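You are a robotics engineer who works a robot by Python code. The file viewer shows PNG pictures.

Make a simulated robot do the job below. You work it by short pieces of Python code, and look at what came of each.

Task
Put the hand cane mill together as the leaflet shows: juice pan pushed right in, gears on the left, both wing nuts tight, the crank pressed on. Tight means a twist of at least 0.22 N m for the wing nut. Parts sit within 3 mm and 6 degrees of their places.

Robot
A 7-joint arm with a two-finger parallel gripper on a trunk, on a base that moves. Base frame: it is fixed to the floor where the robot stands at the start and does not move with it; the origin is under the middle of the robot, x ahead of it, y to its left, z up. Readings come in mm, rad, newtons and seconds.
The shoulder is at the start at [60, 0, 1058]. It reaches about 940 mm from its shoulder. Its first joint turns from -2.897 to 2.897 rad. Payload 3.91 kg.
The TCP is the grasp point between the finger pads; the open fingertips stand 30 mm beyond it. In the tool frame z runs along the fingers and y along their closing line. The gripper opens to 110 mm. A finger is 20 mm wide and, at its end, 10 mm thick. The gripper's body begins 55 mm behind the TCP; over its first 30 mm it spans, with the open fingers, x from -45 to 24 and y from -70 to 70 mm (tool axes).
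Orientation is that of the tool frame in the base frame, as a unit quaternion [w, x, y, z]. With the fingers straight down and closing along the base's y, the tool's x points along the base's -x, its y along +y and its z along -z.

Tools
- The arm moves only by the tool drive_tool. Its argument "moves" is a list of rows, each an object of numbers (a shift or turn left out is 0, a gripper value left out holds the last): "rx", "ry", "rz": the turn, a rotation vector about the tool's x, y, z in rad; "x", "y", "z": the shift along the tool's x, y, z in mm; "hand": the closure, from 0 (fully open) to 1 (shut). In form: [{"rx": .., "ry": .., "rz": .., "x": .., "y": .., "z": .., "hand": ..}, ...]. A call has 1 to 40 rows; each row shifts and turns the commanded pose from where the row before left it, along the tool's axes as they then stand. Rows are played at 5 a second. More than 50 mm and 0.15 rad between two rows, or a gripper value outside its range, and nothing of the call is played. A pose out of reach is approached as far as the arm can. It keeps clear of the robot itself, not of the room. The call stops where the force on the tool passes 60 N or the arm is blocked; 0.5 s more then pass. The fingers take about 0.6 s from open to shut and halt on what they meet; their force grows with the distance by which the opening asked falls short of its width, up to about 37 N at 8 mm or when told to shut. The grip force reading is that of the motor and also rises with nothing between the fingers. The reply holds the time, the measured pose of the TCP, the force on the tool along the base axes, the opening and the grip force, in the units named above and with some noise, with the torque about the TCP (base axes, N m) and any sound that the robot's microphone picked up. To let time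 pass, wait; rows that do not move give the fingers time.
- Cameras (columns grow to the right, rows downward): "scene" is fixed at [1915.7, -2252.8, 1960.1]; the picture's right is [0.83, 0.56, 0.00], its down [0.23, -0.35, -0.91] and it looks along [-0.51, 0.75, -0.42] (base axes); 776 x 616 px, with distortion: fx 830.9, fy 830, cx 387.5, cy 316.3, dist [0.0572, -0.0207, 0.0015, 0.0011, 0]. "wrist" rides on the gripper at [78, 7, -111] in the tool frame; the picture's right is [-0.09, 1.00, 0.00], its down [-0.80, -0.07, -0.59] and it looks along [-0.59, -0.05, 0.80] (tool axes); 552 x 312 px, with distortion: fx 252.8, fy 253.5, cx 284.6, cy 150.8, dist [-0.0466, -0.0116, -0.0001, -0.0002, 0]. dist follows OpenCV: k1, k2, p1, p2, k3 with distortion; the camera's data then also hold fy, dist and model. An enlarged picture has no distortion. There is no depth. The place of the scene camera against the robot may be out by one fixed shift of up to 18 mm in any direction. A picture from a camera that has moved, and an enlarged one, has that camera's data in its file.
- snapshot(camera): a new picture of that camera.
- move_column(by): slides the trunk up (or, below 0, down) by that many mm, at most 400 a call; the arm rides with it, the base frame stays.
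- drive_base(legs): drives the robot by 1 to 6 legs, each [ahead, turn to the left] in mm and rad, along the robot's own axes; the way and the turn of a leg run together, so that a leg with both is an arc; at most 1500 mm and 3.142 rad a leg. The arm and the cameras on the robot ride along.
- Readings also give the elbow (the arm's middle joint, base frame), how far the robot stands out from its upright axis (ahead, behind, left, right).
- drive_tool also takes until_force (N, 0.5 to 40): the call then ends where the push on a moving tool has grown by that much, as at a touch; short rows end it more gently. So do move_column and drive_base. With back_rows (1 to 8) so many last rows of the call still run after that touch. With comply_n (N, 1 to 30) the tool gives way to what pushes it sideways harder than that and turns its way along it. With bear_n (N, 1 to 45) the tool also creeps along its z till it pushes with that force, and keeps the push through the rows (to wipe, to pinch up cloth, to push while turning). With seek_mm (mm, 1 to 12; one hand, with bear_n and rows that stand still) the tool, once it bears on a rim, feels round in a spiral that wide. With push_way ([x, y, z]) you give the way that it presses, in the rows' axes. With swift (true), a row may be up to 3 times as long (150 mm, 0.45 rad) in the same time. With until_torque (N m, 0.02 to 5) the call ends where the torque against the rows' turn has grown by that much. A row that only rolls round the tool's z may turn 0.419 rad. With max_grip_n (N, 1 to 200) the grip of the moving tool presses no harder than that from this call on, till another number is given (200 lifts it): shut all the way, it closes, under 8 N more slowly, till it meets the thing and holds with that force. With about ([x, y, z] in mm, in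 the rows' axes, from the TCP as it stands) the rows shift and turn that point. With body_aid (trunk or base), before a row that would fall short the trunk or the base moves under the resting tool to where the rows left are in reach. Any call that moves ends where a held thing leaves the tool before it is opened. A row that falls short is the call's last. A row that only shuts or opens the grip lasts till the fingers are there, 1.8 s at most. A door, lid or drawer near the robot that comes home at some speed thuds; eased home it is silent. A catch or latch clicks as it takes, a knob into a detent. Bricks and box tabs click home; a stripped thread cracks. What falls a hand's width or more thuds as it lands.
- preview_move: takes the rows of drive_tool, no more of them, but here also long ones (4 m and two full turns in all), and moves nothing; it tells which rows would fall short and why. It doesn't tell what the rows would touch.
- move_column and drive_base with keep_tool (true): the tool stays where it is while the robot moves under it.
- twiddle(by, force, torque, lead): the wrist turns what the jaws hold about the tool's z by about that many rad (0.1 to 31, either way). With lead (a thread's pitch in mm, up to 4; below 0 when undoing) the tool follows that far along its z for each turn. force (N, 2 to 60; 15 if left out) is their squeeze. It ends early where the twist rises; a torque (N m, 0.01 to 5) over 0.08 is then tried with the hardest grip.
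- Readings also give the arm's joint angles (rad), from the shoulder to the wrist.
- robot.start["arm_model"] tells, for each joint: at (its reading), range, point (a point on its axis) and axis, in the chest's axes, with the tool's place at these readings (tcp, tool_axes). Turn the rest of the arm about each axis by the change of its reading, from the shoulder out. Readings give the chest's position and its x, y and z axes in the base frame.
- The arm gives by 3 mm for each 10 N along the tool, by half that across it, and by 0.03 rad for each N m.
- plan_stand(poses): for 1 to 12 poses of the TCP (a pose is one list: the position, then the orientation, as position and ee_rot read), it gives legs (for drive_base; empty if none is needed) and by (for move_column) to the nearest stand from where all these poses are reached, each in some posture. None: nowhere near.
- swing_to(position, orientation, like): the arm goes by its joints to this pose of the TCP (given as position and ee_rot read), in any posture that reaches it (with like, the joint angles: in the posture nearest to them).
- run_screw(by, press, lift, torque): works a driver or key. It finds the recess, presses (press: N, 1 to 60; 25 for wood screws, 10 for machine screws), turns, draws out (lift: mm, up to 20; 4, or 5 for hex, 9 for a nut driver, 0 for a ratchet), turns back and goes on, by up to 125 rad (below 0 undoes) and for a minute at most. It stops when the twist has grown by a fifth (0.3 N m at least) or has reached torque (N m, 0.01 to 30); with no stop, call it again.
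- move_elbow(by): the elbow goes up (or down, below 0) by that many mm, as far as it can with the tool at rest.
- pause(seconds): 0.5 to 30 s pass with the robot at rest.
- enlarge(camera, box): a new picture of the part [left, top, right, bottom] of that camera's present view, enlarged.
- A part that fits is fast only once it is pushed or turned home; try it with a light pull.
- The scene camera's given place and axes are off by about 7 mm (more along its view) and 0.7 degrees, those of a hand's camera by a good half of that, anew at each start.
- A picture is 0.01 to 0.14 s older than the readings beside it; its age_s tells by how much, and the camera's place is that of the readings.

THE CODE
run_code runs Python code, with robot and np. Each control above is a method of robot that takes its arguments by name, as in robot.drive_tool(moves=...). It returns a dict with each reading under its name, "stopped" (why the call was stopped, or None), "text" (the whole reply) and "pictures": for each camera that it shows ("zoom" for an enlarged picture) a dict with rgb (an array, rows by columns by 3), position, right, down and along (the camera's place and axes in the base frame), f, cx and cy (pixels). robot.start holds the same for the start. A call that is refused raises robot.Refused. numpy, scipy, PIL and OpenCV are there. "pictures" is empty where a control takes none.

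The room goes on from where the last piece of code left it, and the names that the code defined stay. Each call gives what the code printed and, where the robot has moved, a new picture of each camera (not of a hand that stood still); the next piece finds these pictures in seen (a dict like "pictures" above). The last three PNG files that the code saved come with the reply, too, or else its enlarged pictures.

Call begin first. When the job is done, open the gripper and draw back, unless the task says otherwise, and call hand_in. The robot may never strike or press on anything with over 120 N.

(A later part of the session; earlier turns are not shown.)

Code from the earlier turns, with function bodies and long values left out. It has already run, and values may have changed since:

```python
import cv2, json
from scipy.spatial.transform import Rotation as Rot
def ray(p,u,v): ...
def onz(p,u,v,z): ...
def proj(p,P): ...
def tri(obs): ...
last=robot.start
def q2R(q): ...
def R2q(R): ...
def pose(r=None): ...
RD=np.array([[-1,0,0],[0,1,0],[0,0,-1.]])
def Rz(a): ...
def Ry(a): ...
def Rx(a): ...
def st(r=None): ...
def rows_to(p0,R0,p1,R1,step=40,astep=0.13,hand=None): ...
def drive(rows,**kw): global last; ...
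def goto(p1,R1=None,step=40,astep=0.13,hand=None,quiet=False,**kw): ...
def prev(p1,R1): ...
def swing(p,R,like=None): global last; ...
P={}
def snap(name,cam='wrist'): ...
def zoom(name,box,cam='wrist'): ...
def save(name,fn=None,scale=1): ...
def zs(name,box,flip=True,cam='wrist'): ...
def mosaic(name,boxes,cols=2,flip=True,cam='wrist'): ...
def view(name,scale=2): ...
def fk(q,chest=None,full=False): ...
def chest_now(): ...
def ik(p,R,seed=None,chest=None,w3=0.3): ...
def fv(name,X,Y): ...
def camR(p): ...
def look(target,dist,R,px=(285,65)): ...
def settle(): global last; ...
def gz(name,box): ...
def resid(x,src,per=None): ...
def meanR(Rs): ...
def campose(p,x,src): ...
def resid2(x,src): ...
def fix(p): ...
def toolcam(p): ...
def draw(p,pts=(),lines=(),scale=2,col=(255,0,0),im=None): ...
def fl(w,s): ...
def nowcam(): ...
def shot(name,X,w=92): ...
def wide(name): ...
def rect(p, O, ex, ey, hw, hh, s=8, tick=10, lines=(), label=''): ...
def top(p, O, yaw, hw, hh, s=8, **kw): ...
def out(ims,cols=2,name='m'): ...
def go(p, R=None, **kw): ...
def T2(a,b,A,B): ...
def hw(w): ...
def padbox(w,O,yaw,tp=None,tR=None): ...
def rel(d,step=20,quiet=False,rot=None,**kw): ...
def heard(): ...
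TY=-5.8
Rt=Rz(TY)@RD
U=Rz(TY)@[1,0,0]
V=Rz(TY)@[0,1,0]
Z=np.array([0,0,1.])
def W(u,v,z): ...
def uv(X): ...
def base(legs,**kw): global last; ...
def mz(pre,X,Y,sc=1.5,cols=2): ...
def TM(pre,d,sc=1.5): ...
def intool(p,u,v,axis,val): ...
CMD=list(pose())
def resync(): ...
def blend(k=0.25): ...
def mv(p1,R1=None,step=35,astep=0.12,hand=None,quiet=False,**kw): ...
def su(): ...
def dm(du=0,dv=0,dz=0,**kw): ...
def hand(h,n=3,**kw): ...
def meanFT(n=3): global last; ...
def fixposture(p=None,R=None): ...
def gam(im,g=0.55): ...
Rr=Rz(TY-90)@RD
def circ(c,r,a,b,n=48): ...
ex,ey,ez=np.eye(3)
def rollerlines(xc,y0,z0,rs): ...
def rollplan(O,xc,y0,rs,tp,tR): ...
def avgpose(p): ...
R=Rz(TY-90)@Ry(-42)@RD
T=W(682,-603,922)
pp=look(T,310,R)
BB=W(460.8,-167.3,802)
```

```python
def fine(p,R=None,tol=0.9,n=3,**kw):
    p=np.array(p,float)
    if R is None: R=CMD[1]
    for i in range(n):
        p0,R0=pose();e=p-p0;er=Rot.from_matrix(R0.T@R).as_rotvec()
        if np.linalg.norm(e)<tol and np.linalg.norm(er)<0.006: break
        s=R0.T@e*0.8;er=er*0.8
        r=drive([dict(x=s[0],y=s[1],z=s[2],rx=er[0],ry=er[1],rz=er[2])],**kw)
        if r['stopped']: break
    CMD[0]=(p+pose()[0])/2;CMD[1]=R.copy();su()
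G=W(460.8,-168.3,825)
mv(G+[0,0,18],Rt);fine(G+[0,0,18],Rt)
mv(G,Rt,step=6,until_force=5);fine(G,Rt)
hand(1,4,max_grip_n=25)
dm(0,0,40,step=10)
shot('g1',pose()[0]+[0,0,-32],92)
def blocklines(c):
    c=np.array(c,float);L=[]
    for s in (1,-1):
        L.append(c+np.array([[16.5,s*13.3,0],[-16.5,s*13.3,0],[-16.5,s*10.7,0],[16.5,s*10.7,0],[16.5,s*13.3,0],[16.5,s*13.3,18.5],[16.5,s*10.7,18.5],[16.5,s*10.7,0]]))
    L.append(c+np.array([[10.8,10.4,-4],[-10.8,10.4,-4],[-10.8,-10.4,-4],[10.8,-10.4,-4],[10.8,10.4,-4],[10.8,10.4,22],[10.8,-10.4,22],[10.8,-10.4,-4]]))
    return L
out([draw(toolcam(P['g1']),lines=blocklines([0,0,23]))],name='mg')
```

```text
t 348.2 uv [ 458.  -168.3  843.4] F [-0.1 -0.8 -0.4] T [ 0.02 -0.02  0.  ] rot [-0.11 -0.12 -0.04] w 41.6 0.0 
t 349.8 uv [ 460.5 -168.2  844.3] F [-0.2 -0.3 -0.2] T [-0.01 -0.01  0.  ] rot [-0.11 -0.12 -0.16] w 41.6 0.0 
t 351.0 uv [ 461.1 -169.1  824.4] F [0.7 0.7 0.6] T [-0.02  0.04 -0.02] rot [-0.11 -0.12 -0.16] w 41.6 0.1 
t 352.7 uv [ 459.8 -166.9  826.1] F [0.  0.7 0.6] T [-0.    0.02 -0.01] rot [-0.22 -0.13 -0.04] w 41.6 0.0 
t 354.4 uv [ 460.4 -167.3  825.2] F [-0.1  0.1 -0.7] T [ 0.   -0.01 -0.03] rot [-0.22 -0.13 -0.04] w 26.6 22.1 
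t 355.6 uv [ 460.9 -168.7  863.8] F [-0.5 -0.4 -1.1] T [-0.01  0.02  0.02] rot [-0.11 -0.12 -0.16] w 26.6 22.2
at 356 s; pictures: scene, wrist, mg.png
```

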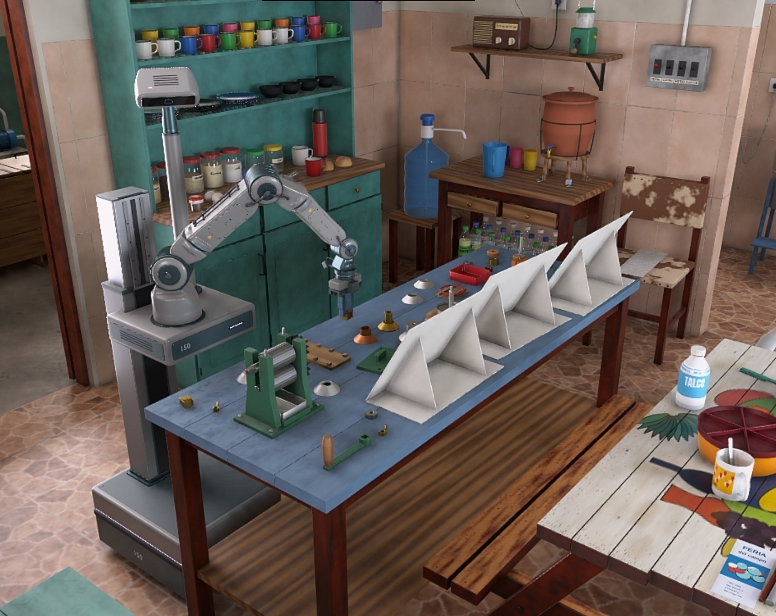

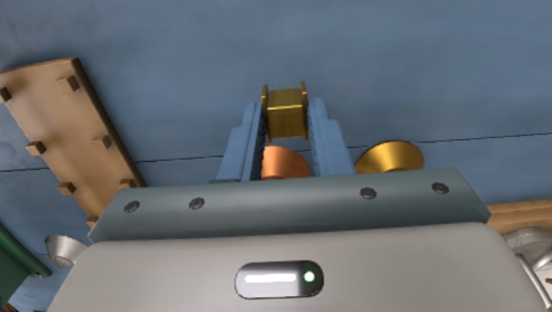

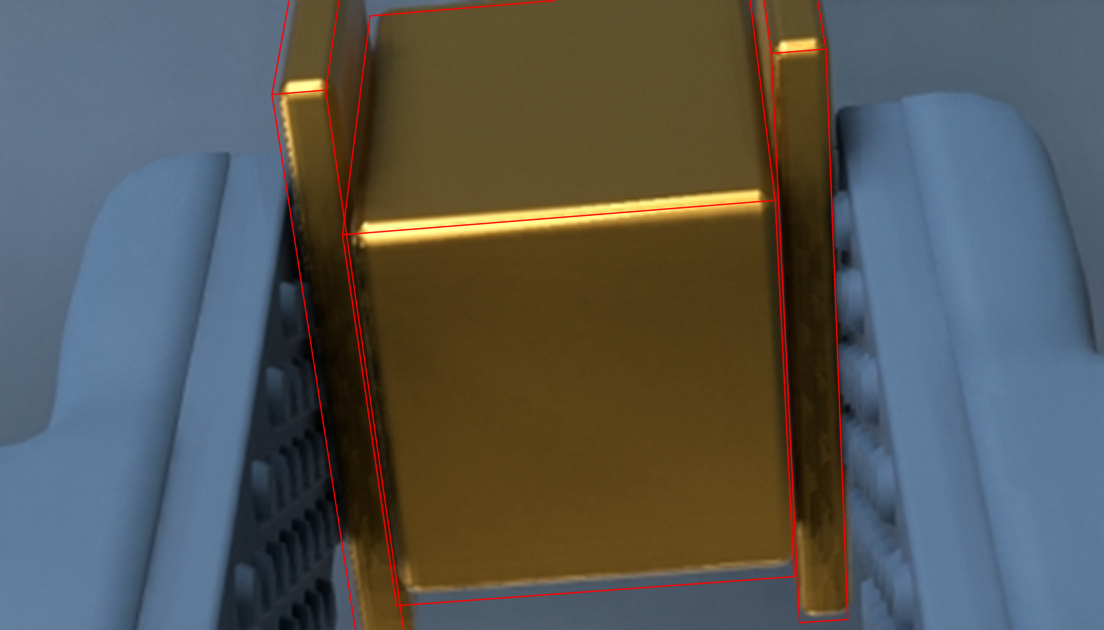

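```python
mv(W(480,-220,1080),Rt)
mv(W(682.6,-635,1085),Rt)
mv(W(682.6,-635,1042),Rt,step=10,until_force=5);fine(W(682.6,-635,1042),Rt)
print(last['joint angles'])
def blockplan(O,c,tp,tR):
    L=[]
    for l in blocklines(c):
        X=np.array([tp+tR@q for q in l[:5]])-O;L.append(np.c_[-X@V,X@U])
    return L
shot('g4',W(668,-635,992),110);p=P['g4'];O=W(682,-635,992);print(uv(avgpose(p)[0]))
out([top(p,O,TY,35,45,10,tick=5,lines=blockplan(O,[0.4,0,23],*avgpose(p))),cv2.resize(p['rgb'],None,fx=1.5,fy=1.5)],name='mc')
zs('s1',[240,290,340,370],False,'scene')
```

```text
t 357.4 uv [ 477.9 -219.9 1079.9] F [-0.7 -0.3 -1.1] T [-0.01 -0.   -0.01] rot [-0.11 -0.01 -0.16] w 26.6 22.2 
t 360.7 uv [ 685.6 -632.8 1087.6] F [-0.1  0.2 -1.2] T [-0.01 -0.02 -0.03] rot [ 0.01 -0.11 -0.04] w 26.6 22.0 
t 362.8 uv [ 682.5 -634.2 1042.6] F [-0.2  0.6 -1.4] T [ 0.02 -0.01  0.03] rot [ 0.01 -0.11 -0.16] w 26.6 21.9 
t 364.4 uv [ 684.1 -634.3 1041.4] F [ 0.2 -1.  -1.5] T [ 0.   -0.02  0.04] rot [ 0.01 -0.11 -0.04] w 26.6 22.4 
[0.208, 0.454, 0.22, 1.634, -0.112, 1.065, 0.044]
[ 684.5   -633.902 1041.586]
s1 (616, 776, 3)
at 364 s; pictures: scene, wrist, mc.png, s1.png
```

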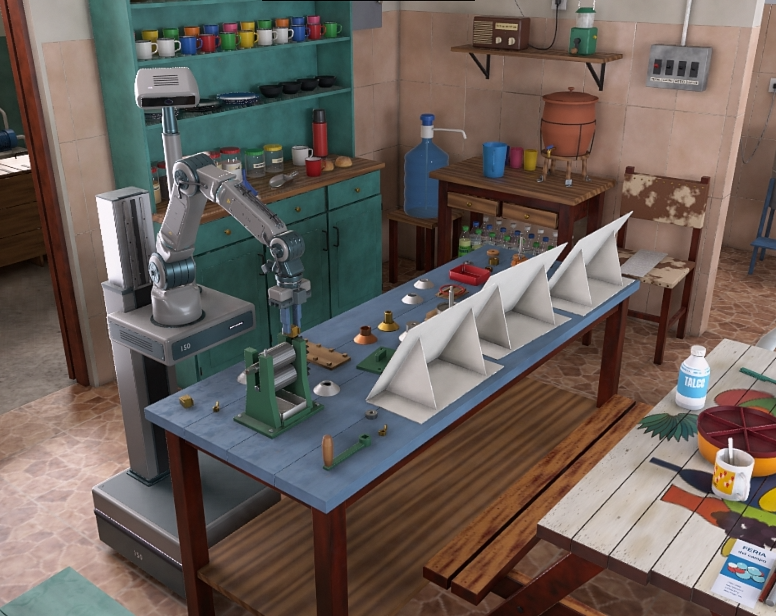

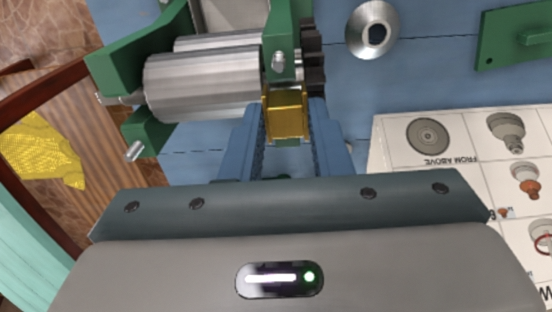

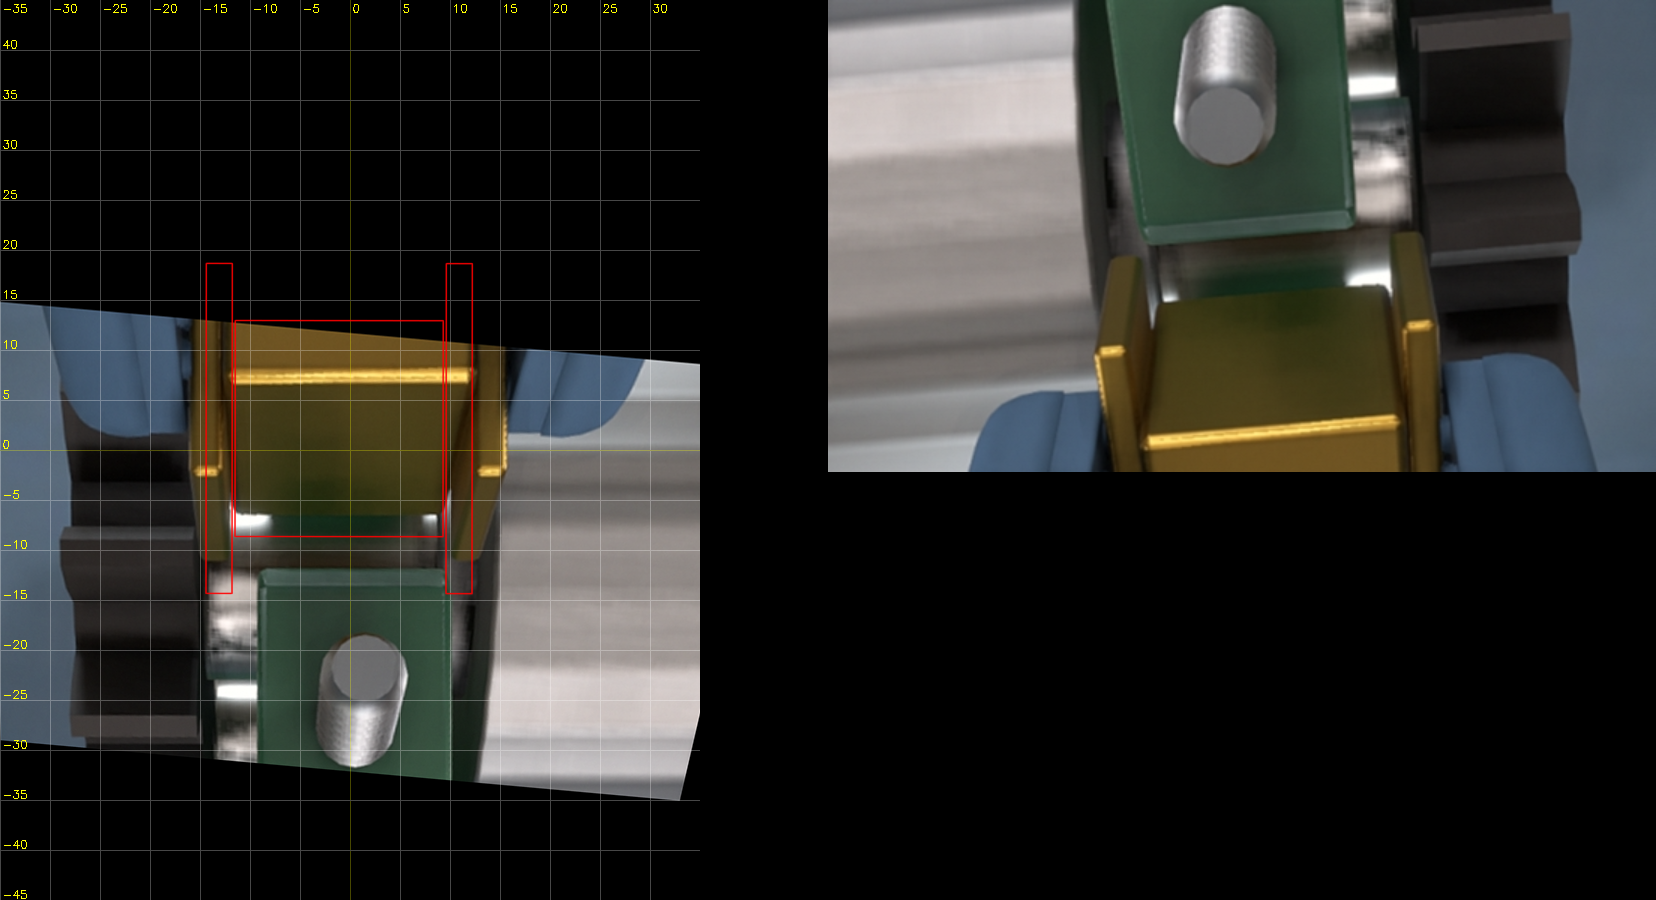

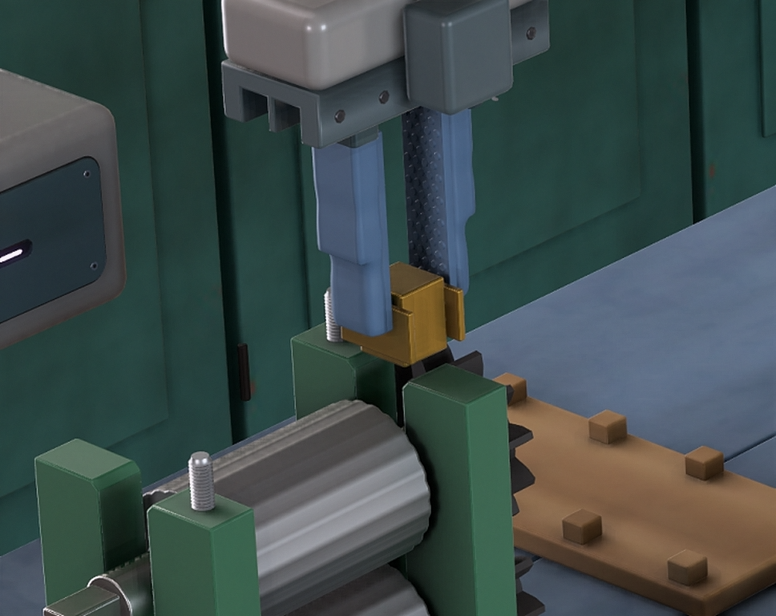

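```python
def nudge(du=0,dv=0,dz=0,n=1,**kw):
    s=pose()[1].T@W(du,dv,dz)/n
    r=drive([dict(x=s[0],y=s[1],z=s[2])]*n,**kw)
    if r['stopped']: resync()
    else: CMD[0]=CMD[0]+W(du,dv,dz);blend(0.5)
    su();return r
def chk(O,c,name='mc'):
    shot('g4',O+W(-12,0,0),110);p=P['g4'];print(uv(avgpose(p)[0]))
    return top(p,O,TY,25,35,10,tick=5,lines=blockplan(O,c,*avgpose(p)))
nudge(-1.4,-1.2,-3)
i1=chk(O,[0.4,0,23])
out([i1],name='mc')
```

```text
t 364.9 uv [ 681.6 -635.6 1038.6] F [ 0.1  0.2 -1.5] T [0.01 0.02 0.  ] rot [-0.01  0.11 -0.04] w 26.6 22.2 
[ 682.093 -635.211 1037.797]
at 365 s; pictures: scene, wrist, mc.png
```

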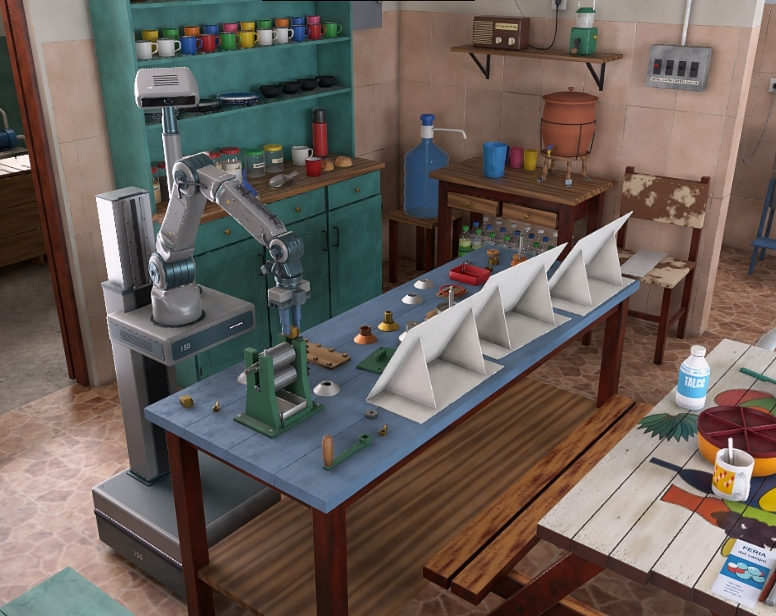

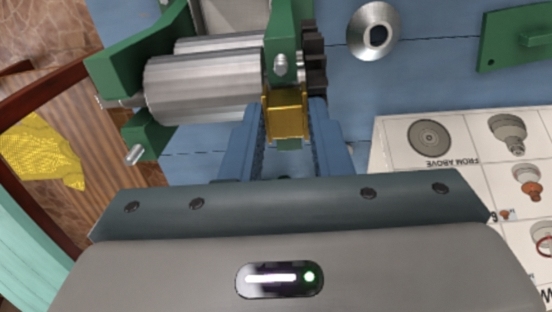

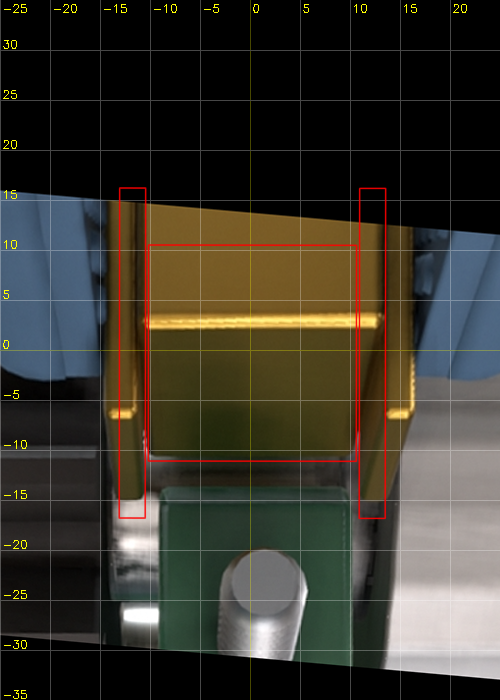

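```python
r=nudge(0,0,-19,n=12,until_force=5);meanFT(1)
zs('s1',[250,310,330,370],False,'scene')
```

```text
t 367.7 uv [ 682.8 -636.  1017.3] F [-0.   0.1 -0.9] T [-0.02 -0.   -0.01] rot [ 0.    0.   -0.04] w 26.6 22.3 
mean F [-0.06 -0.05 -1.52] T [0.009 0.011 0.02 ] at [ 682.7 -635.9 1017.4]
s1 (616, 776, 3)
at 368 s; pictures: scene, wrist, s1.png
```

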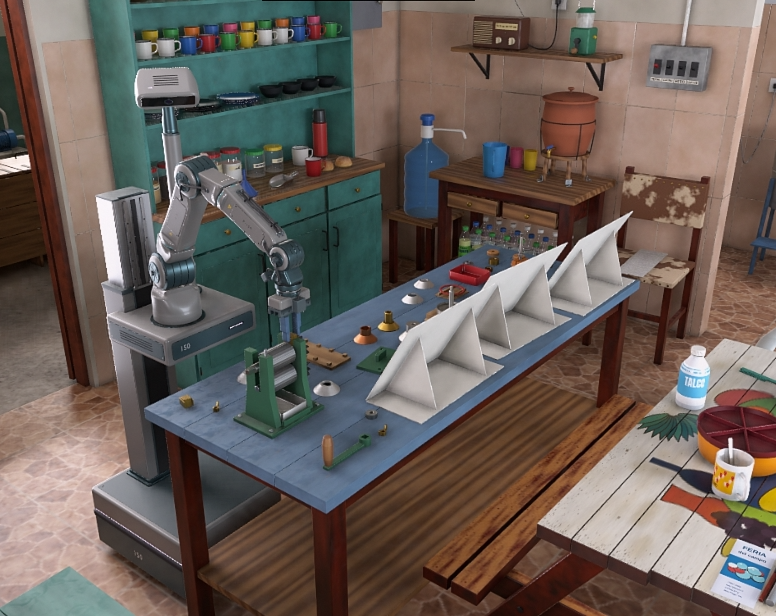

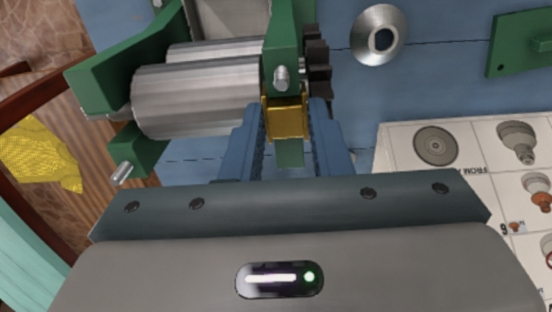

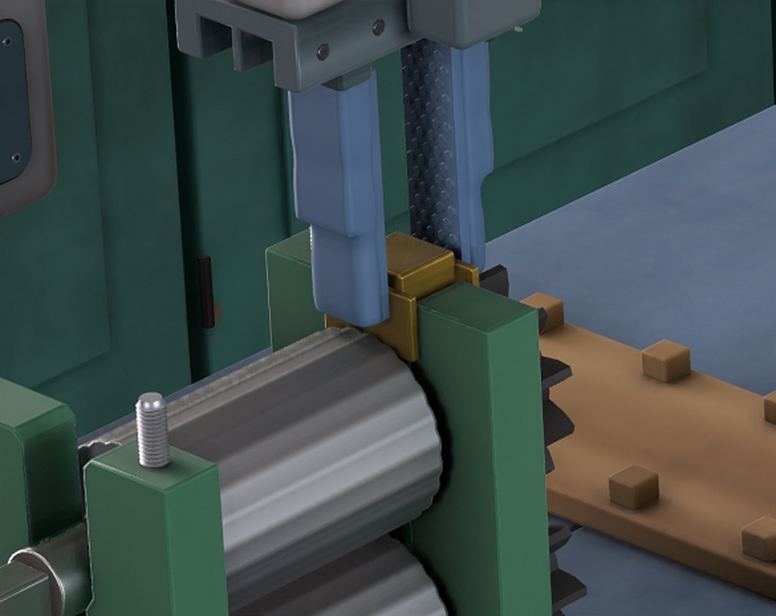

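```python
hand(hw(34),3)
nudge(0,0,50,n=5)
zs('s1',[250,310,330,370],False,'scene')
mv(W(600,-700,1090),Rt)
mv(W(440,-830,1000),Rt,hand=hw(44))
print(last['joint angles'])
wide('w')
mv(W(440,-830,930),Rt)
wide('w');
out([top(P['w'],W(460,-820,795),TY,100,90,5,tick=10)],name='mc')
```

```text
t 369.2 uv [ 682.8 -635.9 1017.3] F [0.4 0.4 0.4] T [ 0.01 -0.01 -0.01] rot [-0.01  0.11 -0.04] w 33.7 0.0 
t 370.7 uv [ 683.1 -635.4 1067.4] F [ 0.7 -0.  -0.1] T [-0.    0.02 -0.01] rot [-0.22 -0.13 -0.04] w 33.7 0.1 
s1 (616, 776, 3)
t 371.9 uv [ 599.4 -702.1 1089.3] F [ 0.9  0.2 -1.1] T [ 0.03  0.02 -0.05] rot [-0.11 -0.12 -0.04] w 33.7 0.1 
t 373.8 uv [ 439.5 -827.7 1001.1] F [ 0.7 -0.2 -0.1] T [-0.03  0.01 -0.03] rot [-0.12  0.11  0.18] w 43.4 0.1 
[0.653, 0.117, -0.01, 2.251, -0.002, 0.773, -0.665]
t 374.8 uv [ 438.9 -832.9  930.3] F [-0.6  0.9  0. ] T [0.   0.   0.01] rot [-0.13  0.22  0.07] w 43.4 0.1
at 375 s; pictures: scene, wrist, s1.png, mc.png
```

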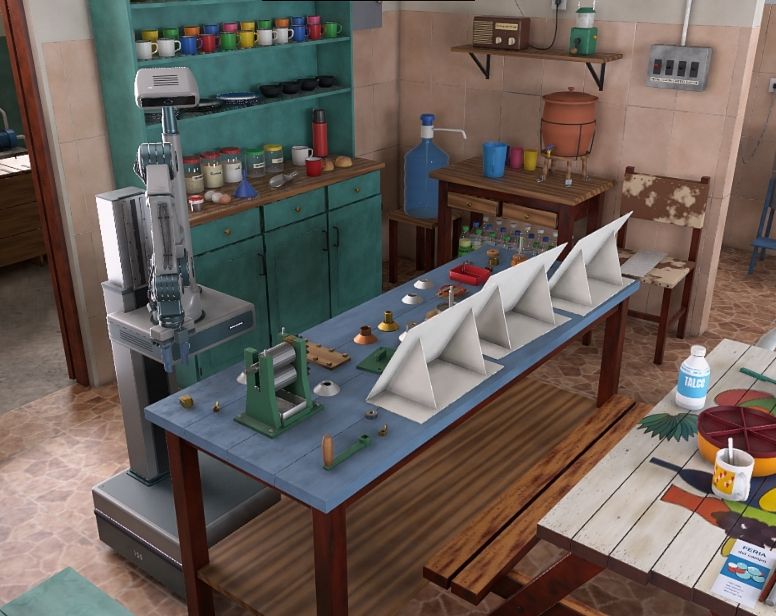

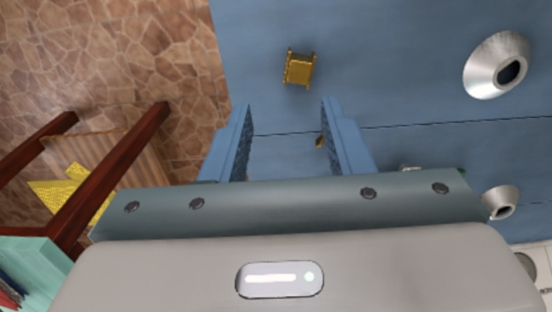

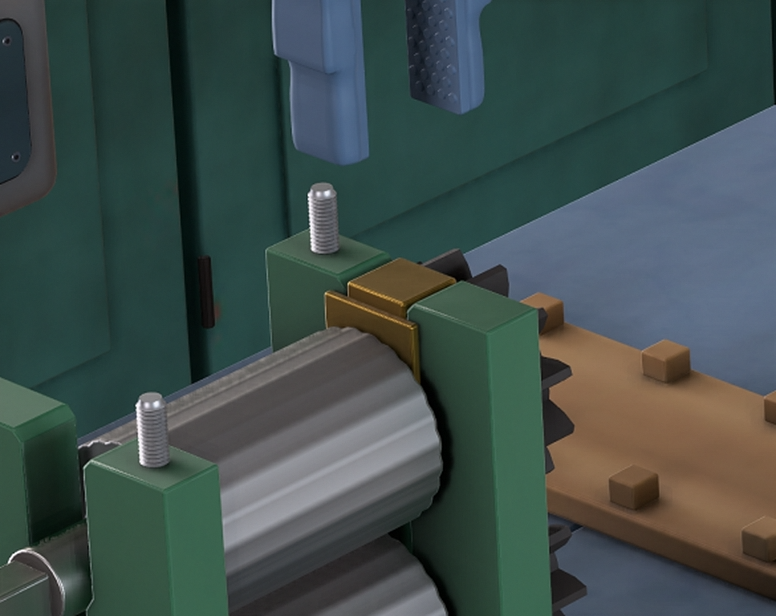

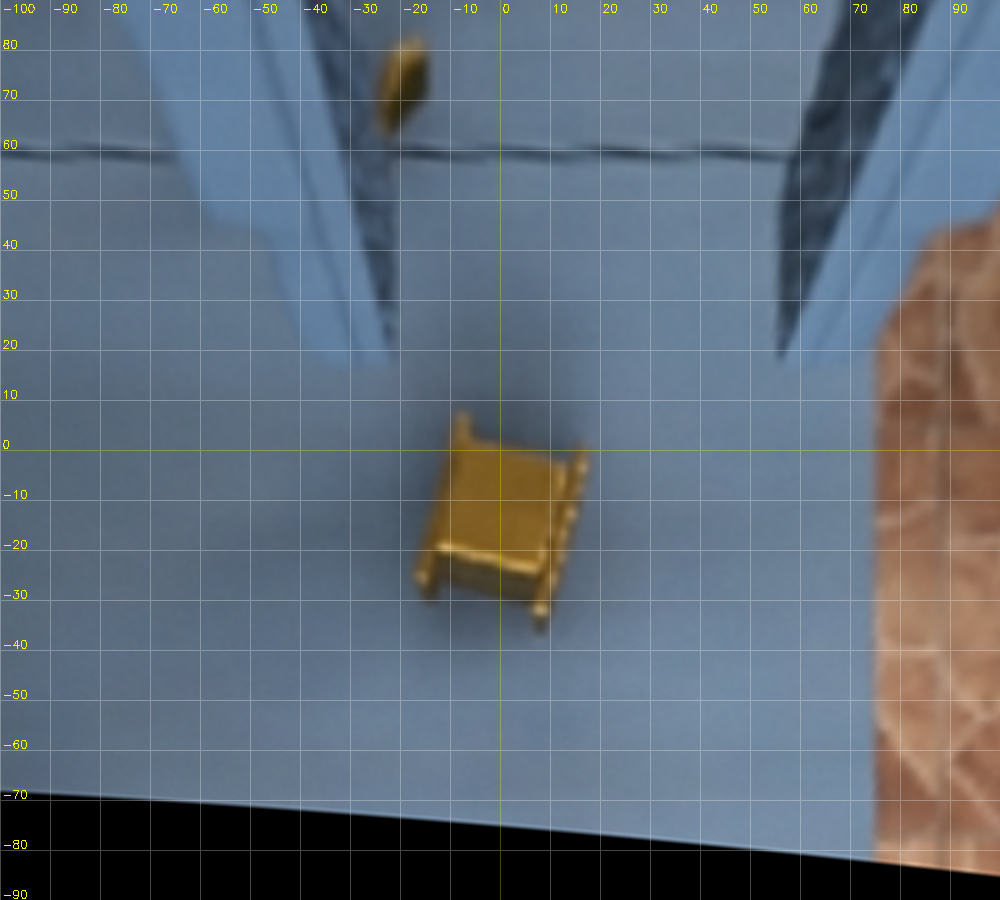

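```python
BB=onz(P['w'],299.5,70,805);BB[2]=802;print(uv(BB))
yb=TY-14.5;Rb=Rz(yb)@RD
mv(BB+[0,0,62],Rb)
print(last['joint angles'])
shot('b3',BB,110)
out([top(P['b3'],BB,yb,40,40,9,tick=5,lines=padbox(last['grip_width'],BB,yb,*avgpose(P['b3'])))],name='mg')
```

```text
[ 443.165 -819.762  802.   ]
t 375.9 uv [ 442.8 -818.7  864.9] F [-0.5  0.9  0.7] T [-0.    0.03  0.05] rot [  0.01  -0.11 -14.71] w 43.4 0.1 
[0.593, 0.436, -0.054, 2.356, 0.072, 0.349, -0.454]
at 376 s; pictures: scene, wrist, mg.png
```

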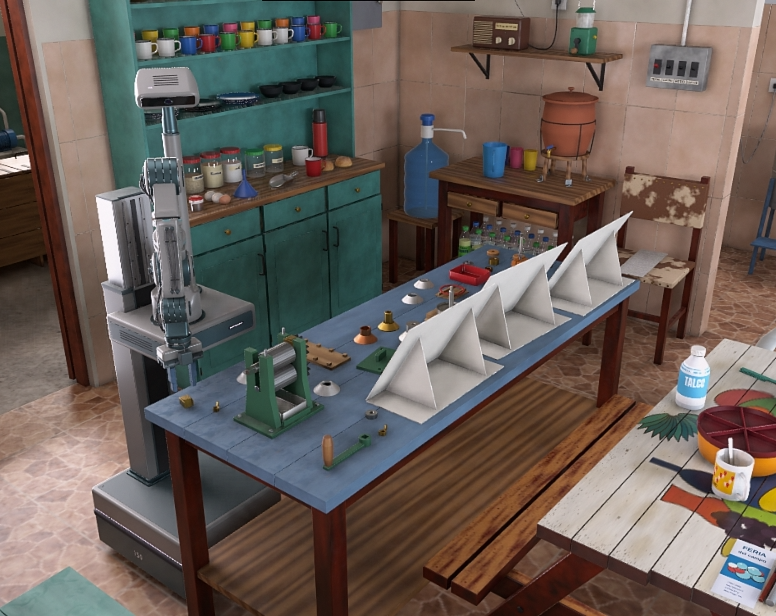

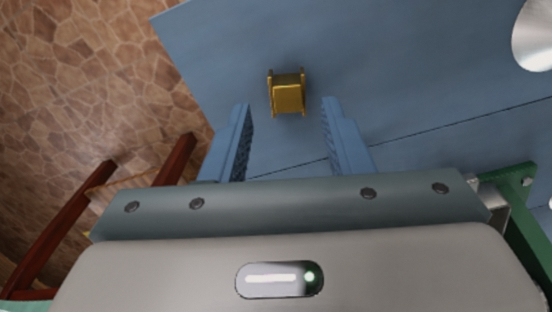

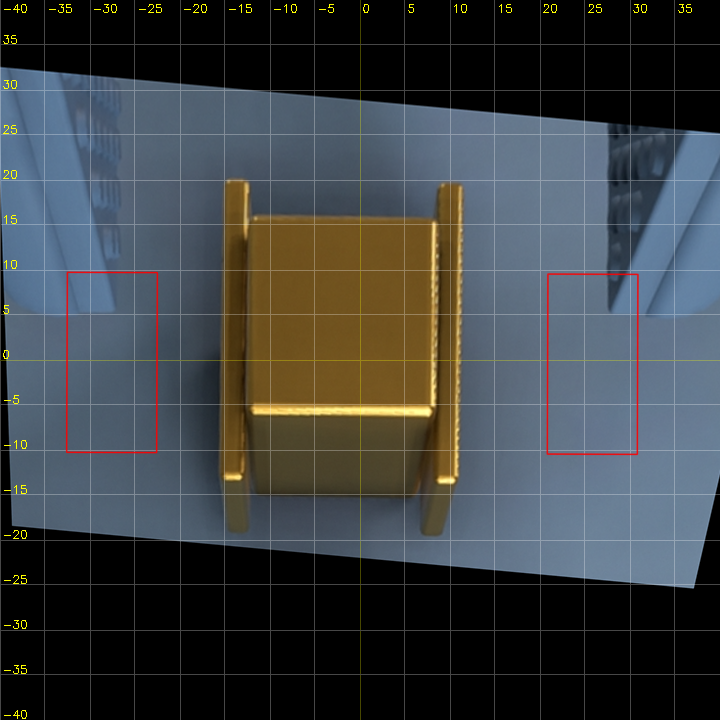

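```python
G=BB+3.1*(Rz(yb)@ex)+2.1*(Rz(yb)@ey);G[2]=825;yb-=0.9;Rb=Rz(yb)@RD
mv(G+[0,0,16],Rb);fine(G+[0,0,16],Rb,n=2)
mv(G,Rb,step=6,until_force=5);fine(G,Rb,n=2,tol=1.2)
hand(1,4,max_grip_n=25)
dm(0,0,40,step=10)
shot('g1',pose()[0]+[0,0,-32],110)
mv(W(460,-800,1085),Rt)
mv(W(682.3,-753.2,1085),Rt)
mv(W(682.3,-753.2,1042),Rt,step=10,until_force=5)
O=W(682,-753,992)
out([draw(toolcam(P['g1']),lines=blocklines([0,0,23])),chk(O,[0,0,23])],name='mg')
```

```text
t 376.6 uv [ 445.9 -816.3  841.8] F [-0.4  0.1  0.7] T [ 0.   -0.02  0.01] rot [  0.11   0.01 -15.4 ] w 43.4 0.0 
t 377.6 uv [ 446.  -818.4  839.8] F [-0.4 -0.  -0.4] T [ 0.   -0.02 -0.01] rot [  0.11   0.01 -15.4 ] w 43.4 0.1 
t 378.6 uv [ 450.  -817.9  825.6] F [-0.3 -0.3 -0.4] T [-0.02 -0.   -0.01] rot [  0.11   0.01 -15.4 ] w 43.4 0.1 
t 380.1 uv [ 445.4 -818.4  824.1] F [-0.2 -0.  -0.5] T [0.01 0.   0.  ] rot [ -0.11  -0.12 -15.4 ] w 43.4 0.1 
t 381.6 uv [ 446.4 -818.2  823.7] F [ 0.1 -0.5  1.5] T [-0.    0.03  0.04] rot [  0.01  -0.11 -15.4 ] w 26.5 21.9 
t 382.8 uv [ 444.9 -818.9  864.8] F [-0.5  0.2 -1.9] T [ 0.02  0.03 -0.03] rot [  0.01  -0.11 -15.4 ] w 26.5 22.0 
t 384.6 uv [ 458.2 -801.5 1087.8] F [-0.1 -0.4 -1.8] T [-0.02  0.05  0.02] rot [0.   0.   0.18] w 26.5 21.8 
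t 386.4 uv [ 680.7 -756.8 1082.5] F [ 0.4 -0.6 -0.8] T [ 0.03 -0.03  0.01] rot [0.   0.   0.18] w 26.5 22.2 
t 388.4 uv [ 681.1 -752.7 1042.3] F [ 0.7  0.9 -1.6] T [ 0.01 -0.02 -0.01] rot [0.11 0.01 0.18] w 26.5 21.8 
[ 681.933 -752.385 1042.107]
at 388 s; pictures: scene, wrist
```

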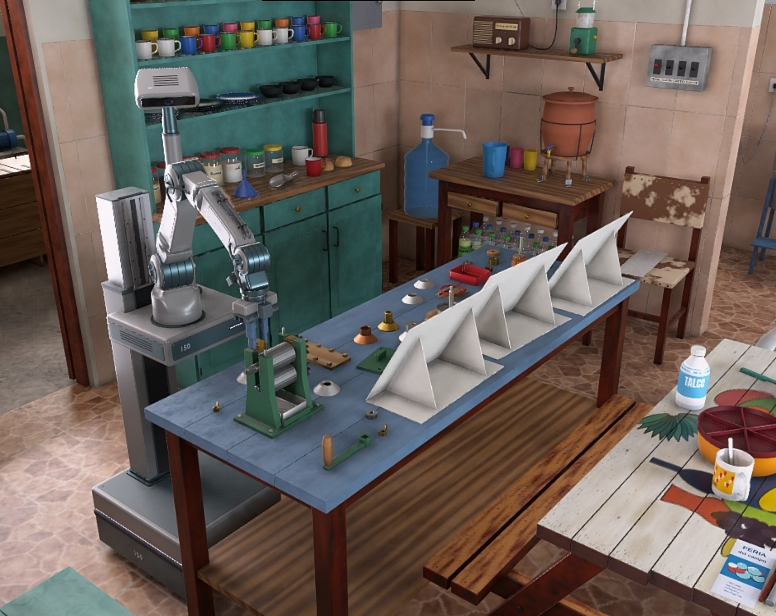

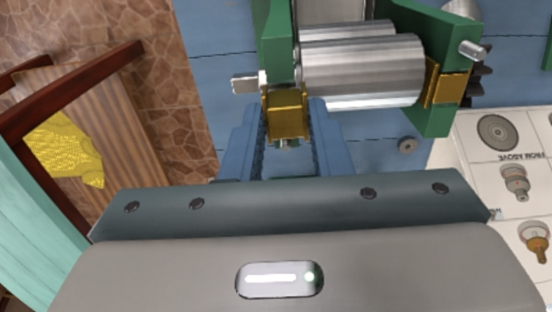

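View /workdir/runs/start0/mg.png

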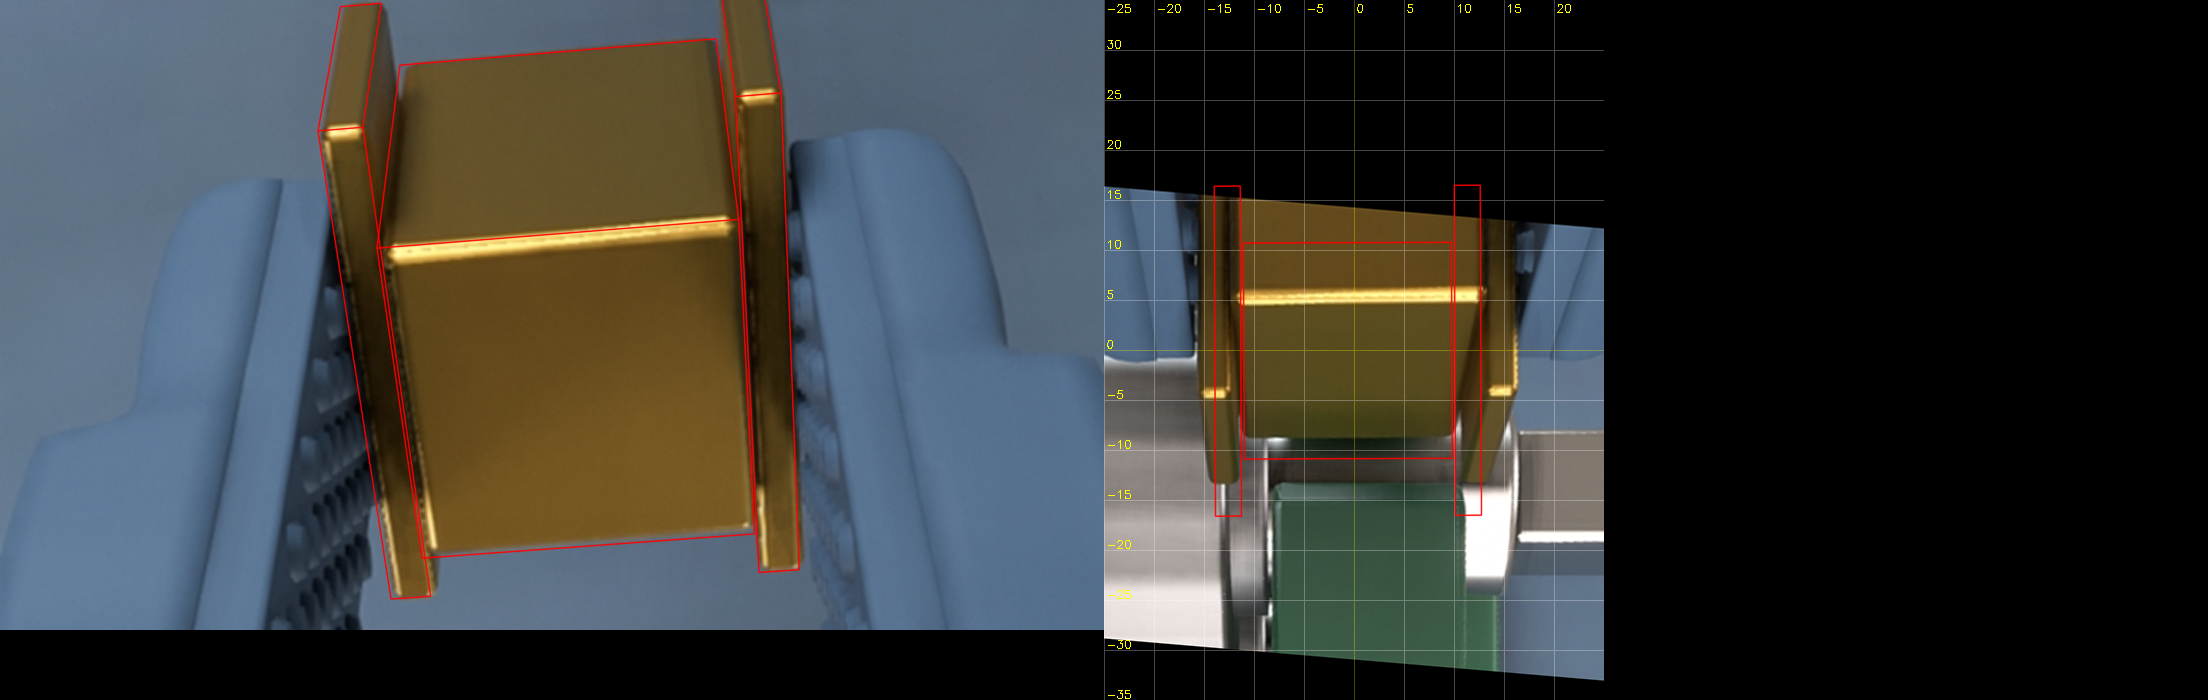

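```python
nudge(-0.4,-1.9,-3.5)
out([chk(O,[0,0,23])],name='mc')
```

```text
t 389.1 uv [ 681.8 -753.8 1038.4] F [-0.1  0.6 -1.6] T [-0.    0.01 -0.03] rot [0.11 0.01 0.18] w 26.5 22.1 
[ 682.22  -753.822 1038.393]
at 389 s; pictures: scene, wrist, mc.png
```

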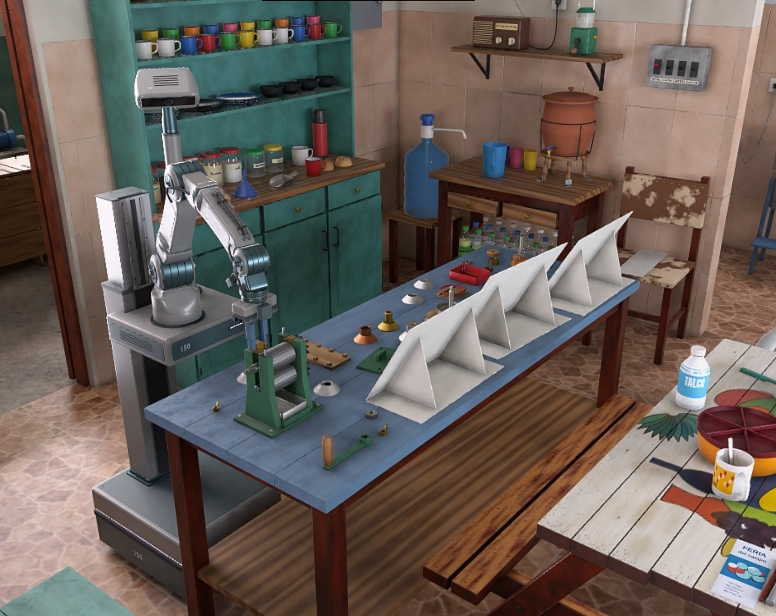

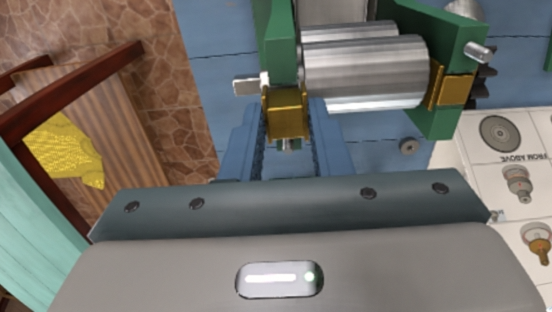

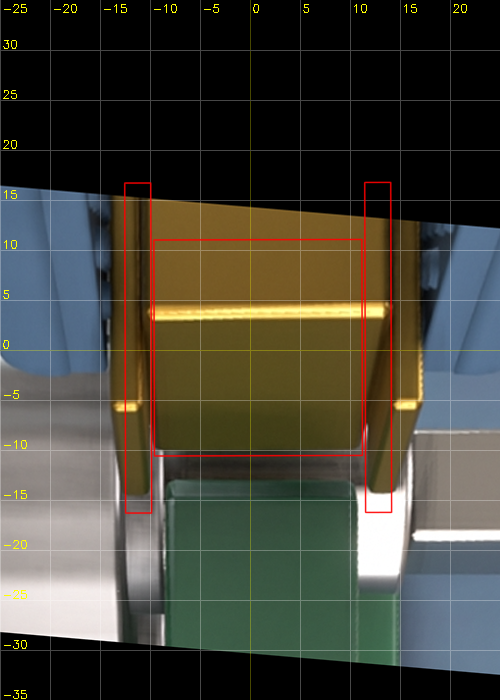

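```python
r=nudge(-0.5,-0.2,-23,n=14,until_force=5);F,T=meanFT(1)
if not r['stopped']:
    hand(hw(34),3)
    nudge(0,0,50,n=5)
zs('s1',[230,315,330,390],False,'scene')
```

```text
t 392.2 uv [ 683.4 -755.3 1015.4] F [-0.6  0.  -1.6] T [ 0.03  0.02 -0.02] rot [0.   0.   0.18] w 26.5 21.6 
mean F [ 0.06  0.12 -1.32] T [ 0.021 -0.008  0.02 ] at [ 683.3 -755.3 1015.5]
t 393.7 uv [ 681.4 -756.5 1016.9] F [-0.   0.2 -0.6] T [ 0.02 -0.01  0.  ] rot [0.   0.   0.18] w 33.6 0.1 
t 395.1 uv [ 679.  -753.8 1065.4] F [-0.5  0.  -0.4] T [ 0.04 -0.01 -0.01] rot [0.11 0.01 0.18] w 33.6 0.1 
s1 (616, 776, 3)
at 395 s; pictures: scene, wrist, s1.png
```

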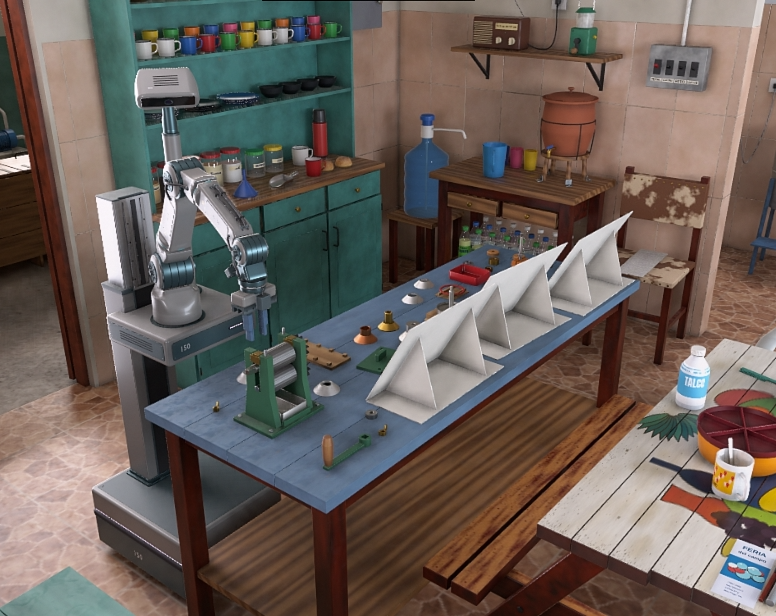

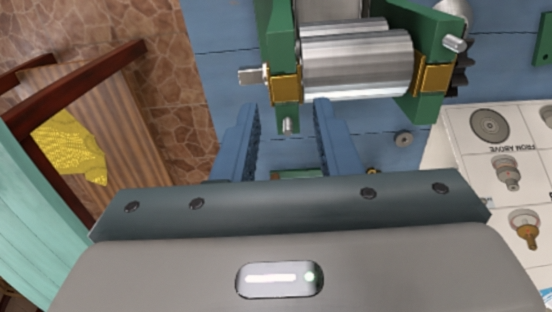

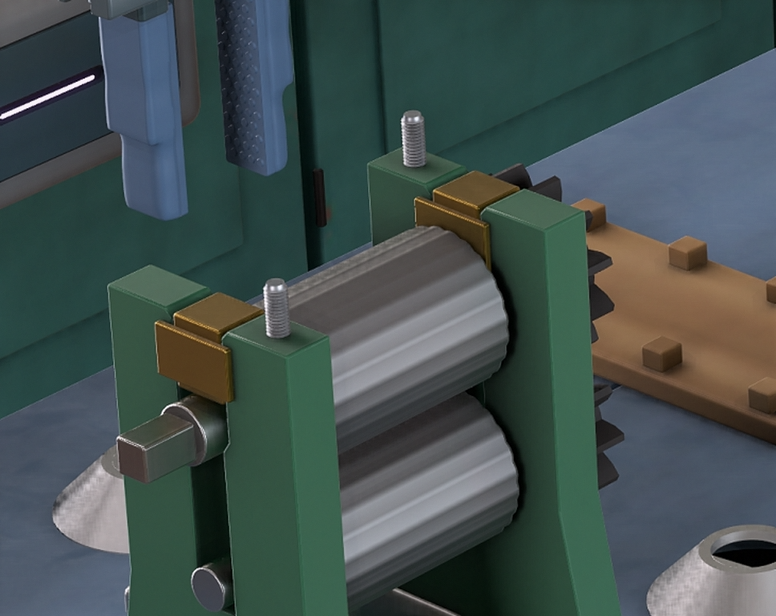

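```python
R=Rz(TY)@Ry(18)@RD;T=W(682,-694,1000)
mv(W(700,-720,1130),Rt,hand=0)
mv(look(T,280,R),R);shot('t0',T,170)
i0=top(P['t0'],W(682,-694,1010),TY,85,50,7)
T=W(696,-280,790)
mv(W(700,-400,1120),R)
mv(look(T,330,R),R);shot('t1',T,160)
R=Rz(TY)@Ry(-15)@RD
mv(look(T,300,R),R);shot('t2',T,180)
print(last['joint angles'])
out([i0,top(P['t1'],T,TY,85,60,7)],1,name='ma')
out([cv2.resize(P[k]['rgb'],None,fx=1.5,fy=1.5,interpolation=cv2.INTER_CUBIC) for k in ('t1','t2')],name='mb')
```

```text
t 396.0 uv [ 703.1 -719.2 1129.2] F [-0.1 -0.1 -0.7] T [ 0.01  0.02 -0.02] rot [-0.11 -0.12 -0.04] w 109.9 0.1 
t 397.1 uv [ 725.9 -692.9 1152.2] F [-0.5 -0.1  0.2] T [ 0.01  0.   -0.01] rot [ 0.02 17.85 -0.11] w 109.9 0.1 
t 399.4 uv [ 701.9 -401.1 1118.7] F [-0.4  1.   0. ] T [ 0.05  0.02 -0.03] rot [ 0.01 17.98 -0.12] w 109.9 0.0 
t 401.0 uv [ 740.7 -280.6  988.6] F [-0.5  0.6  0. ] T [0.01 0.01 0.05] rot [ 0.01 17.98 -0.12] w 109.9 0.1 
t 402.5 uv [ 637.1 -280.8  954.4] F [ 0.5 -0.2 -0.3] T [ 0.04 -0.02  0.02] rot [ -0.27 -15.2   -0.33] w 109.9 0.0 
[-0.672, 0.593, -0.01, 1.679, -0.255, 0.677, 0.852]
at 403 s; pictures: scene, wrist, ma.png, mb.png
```

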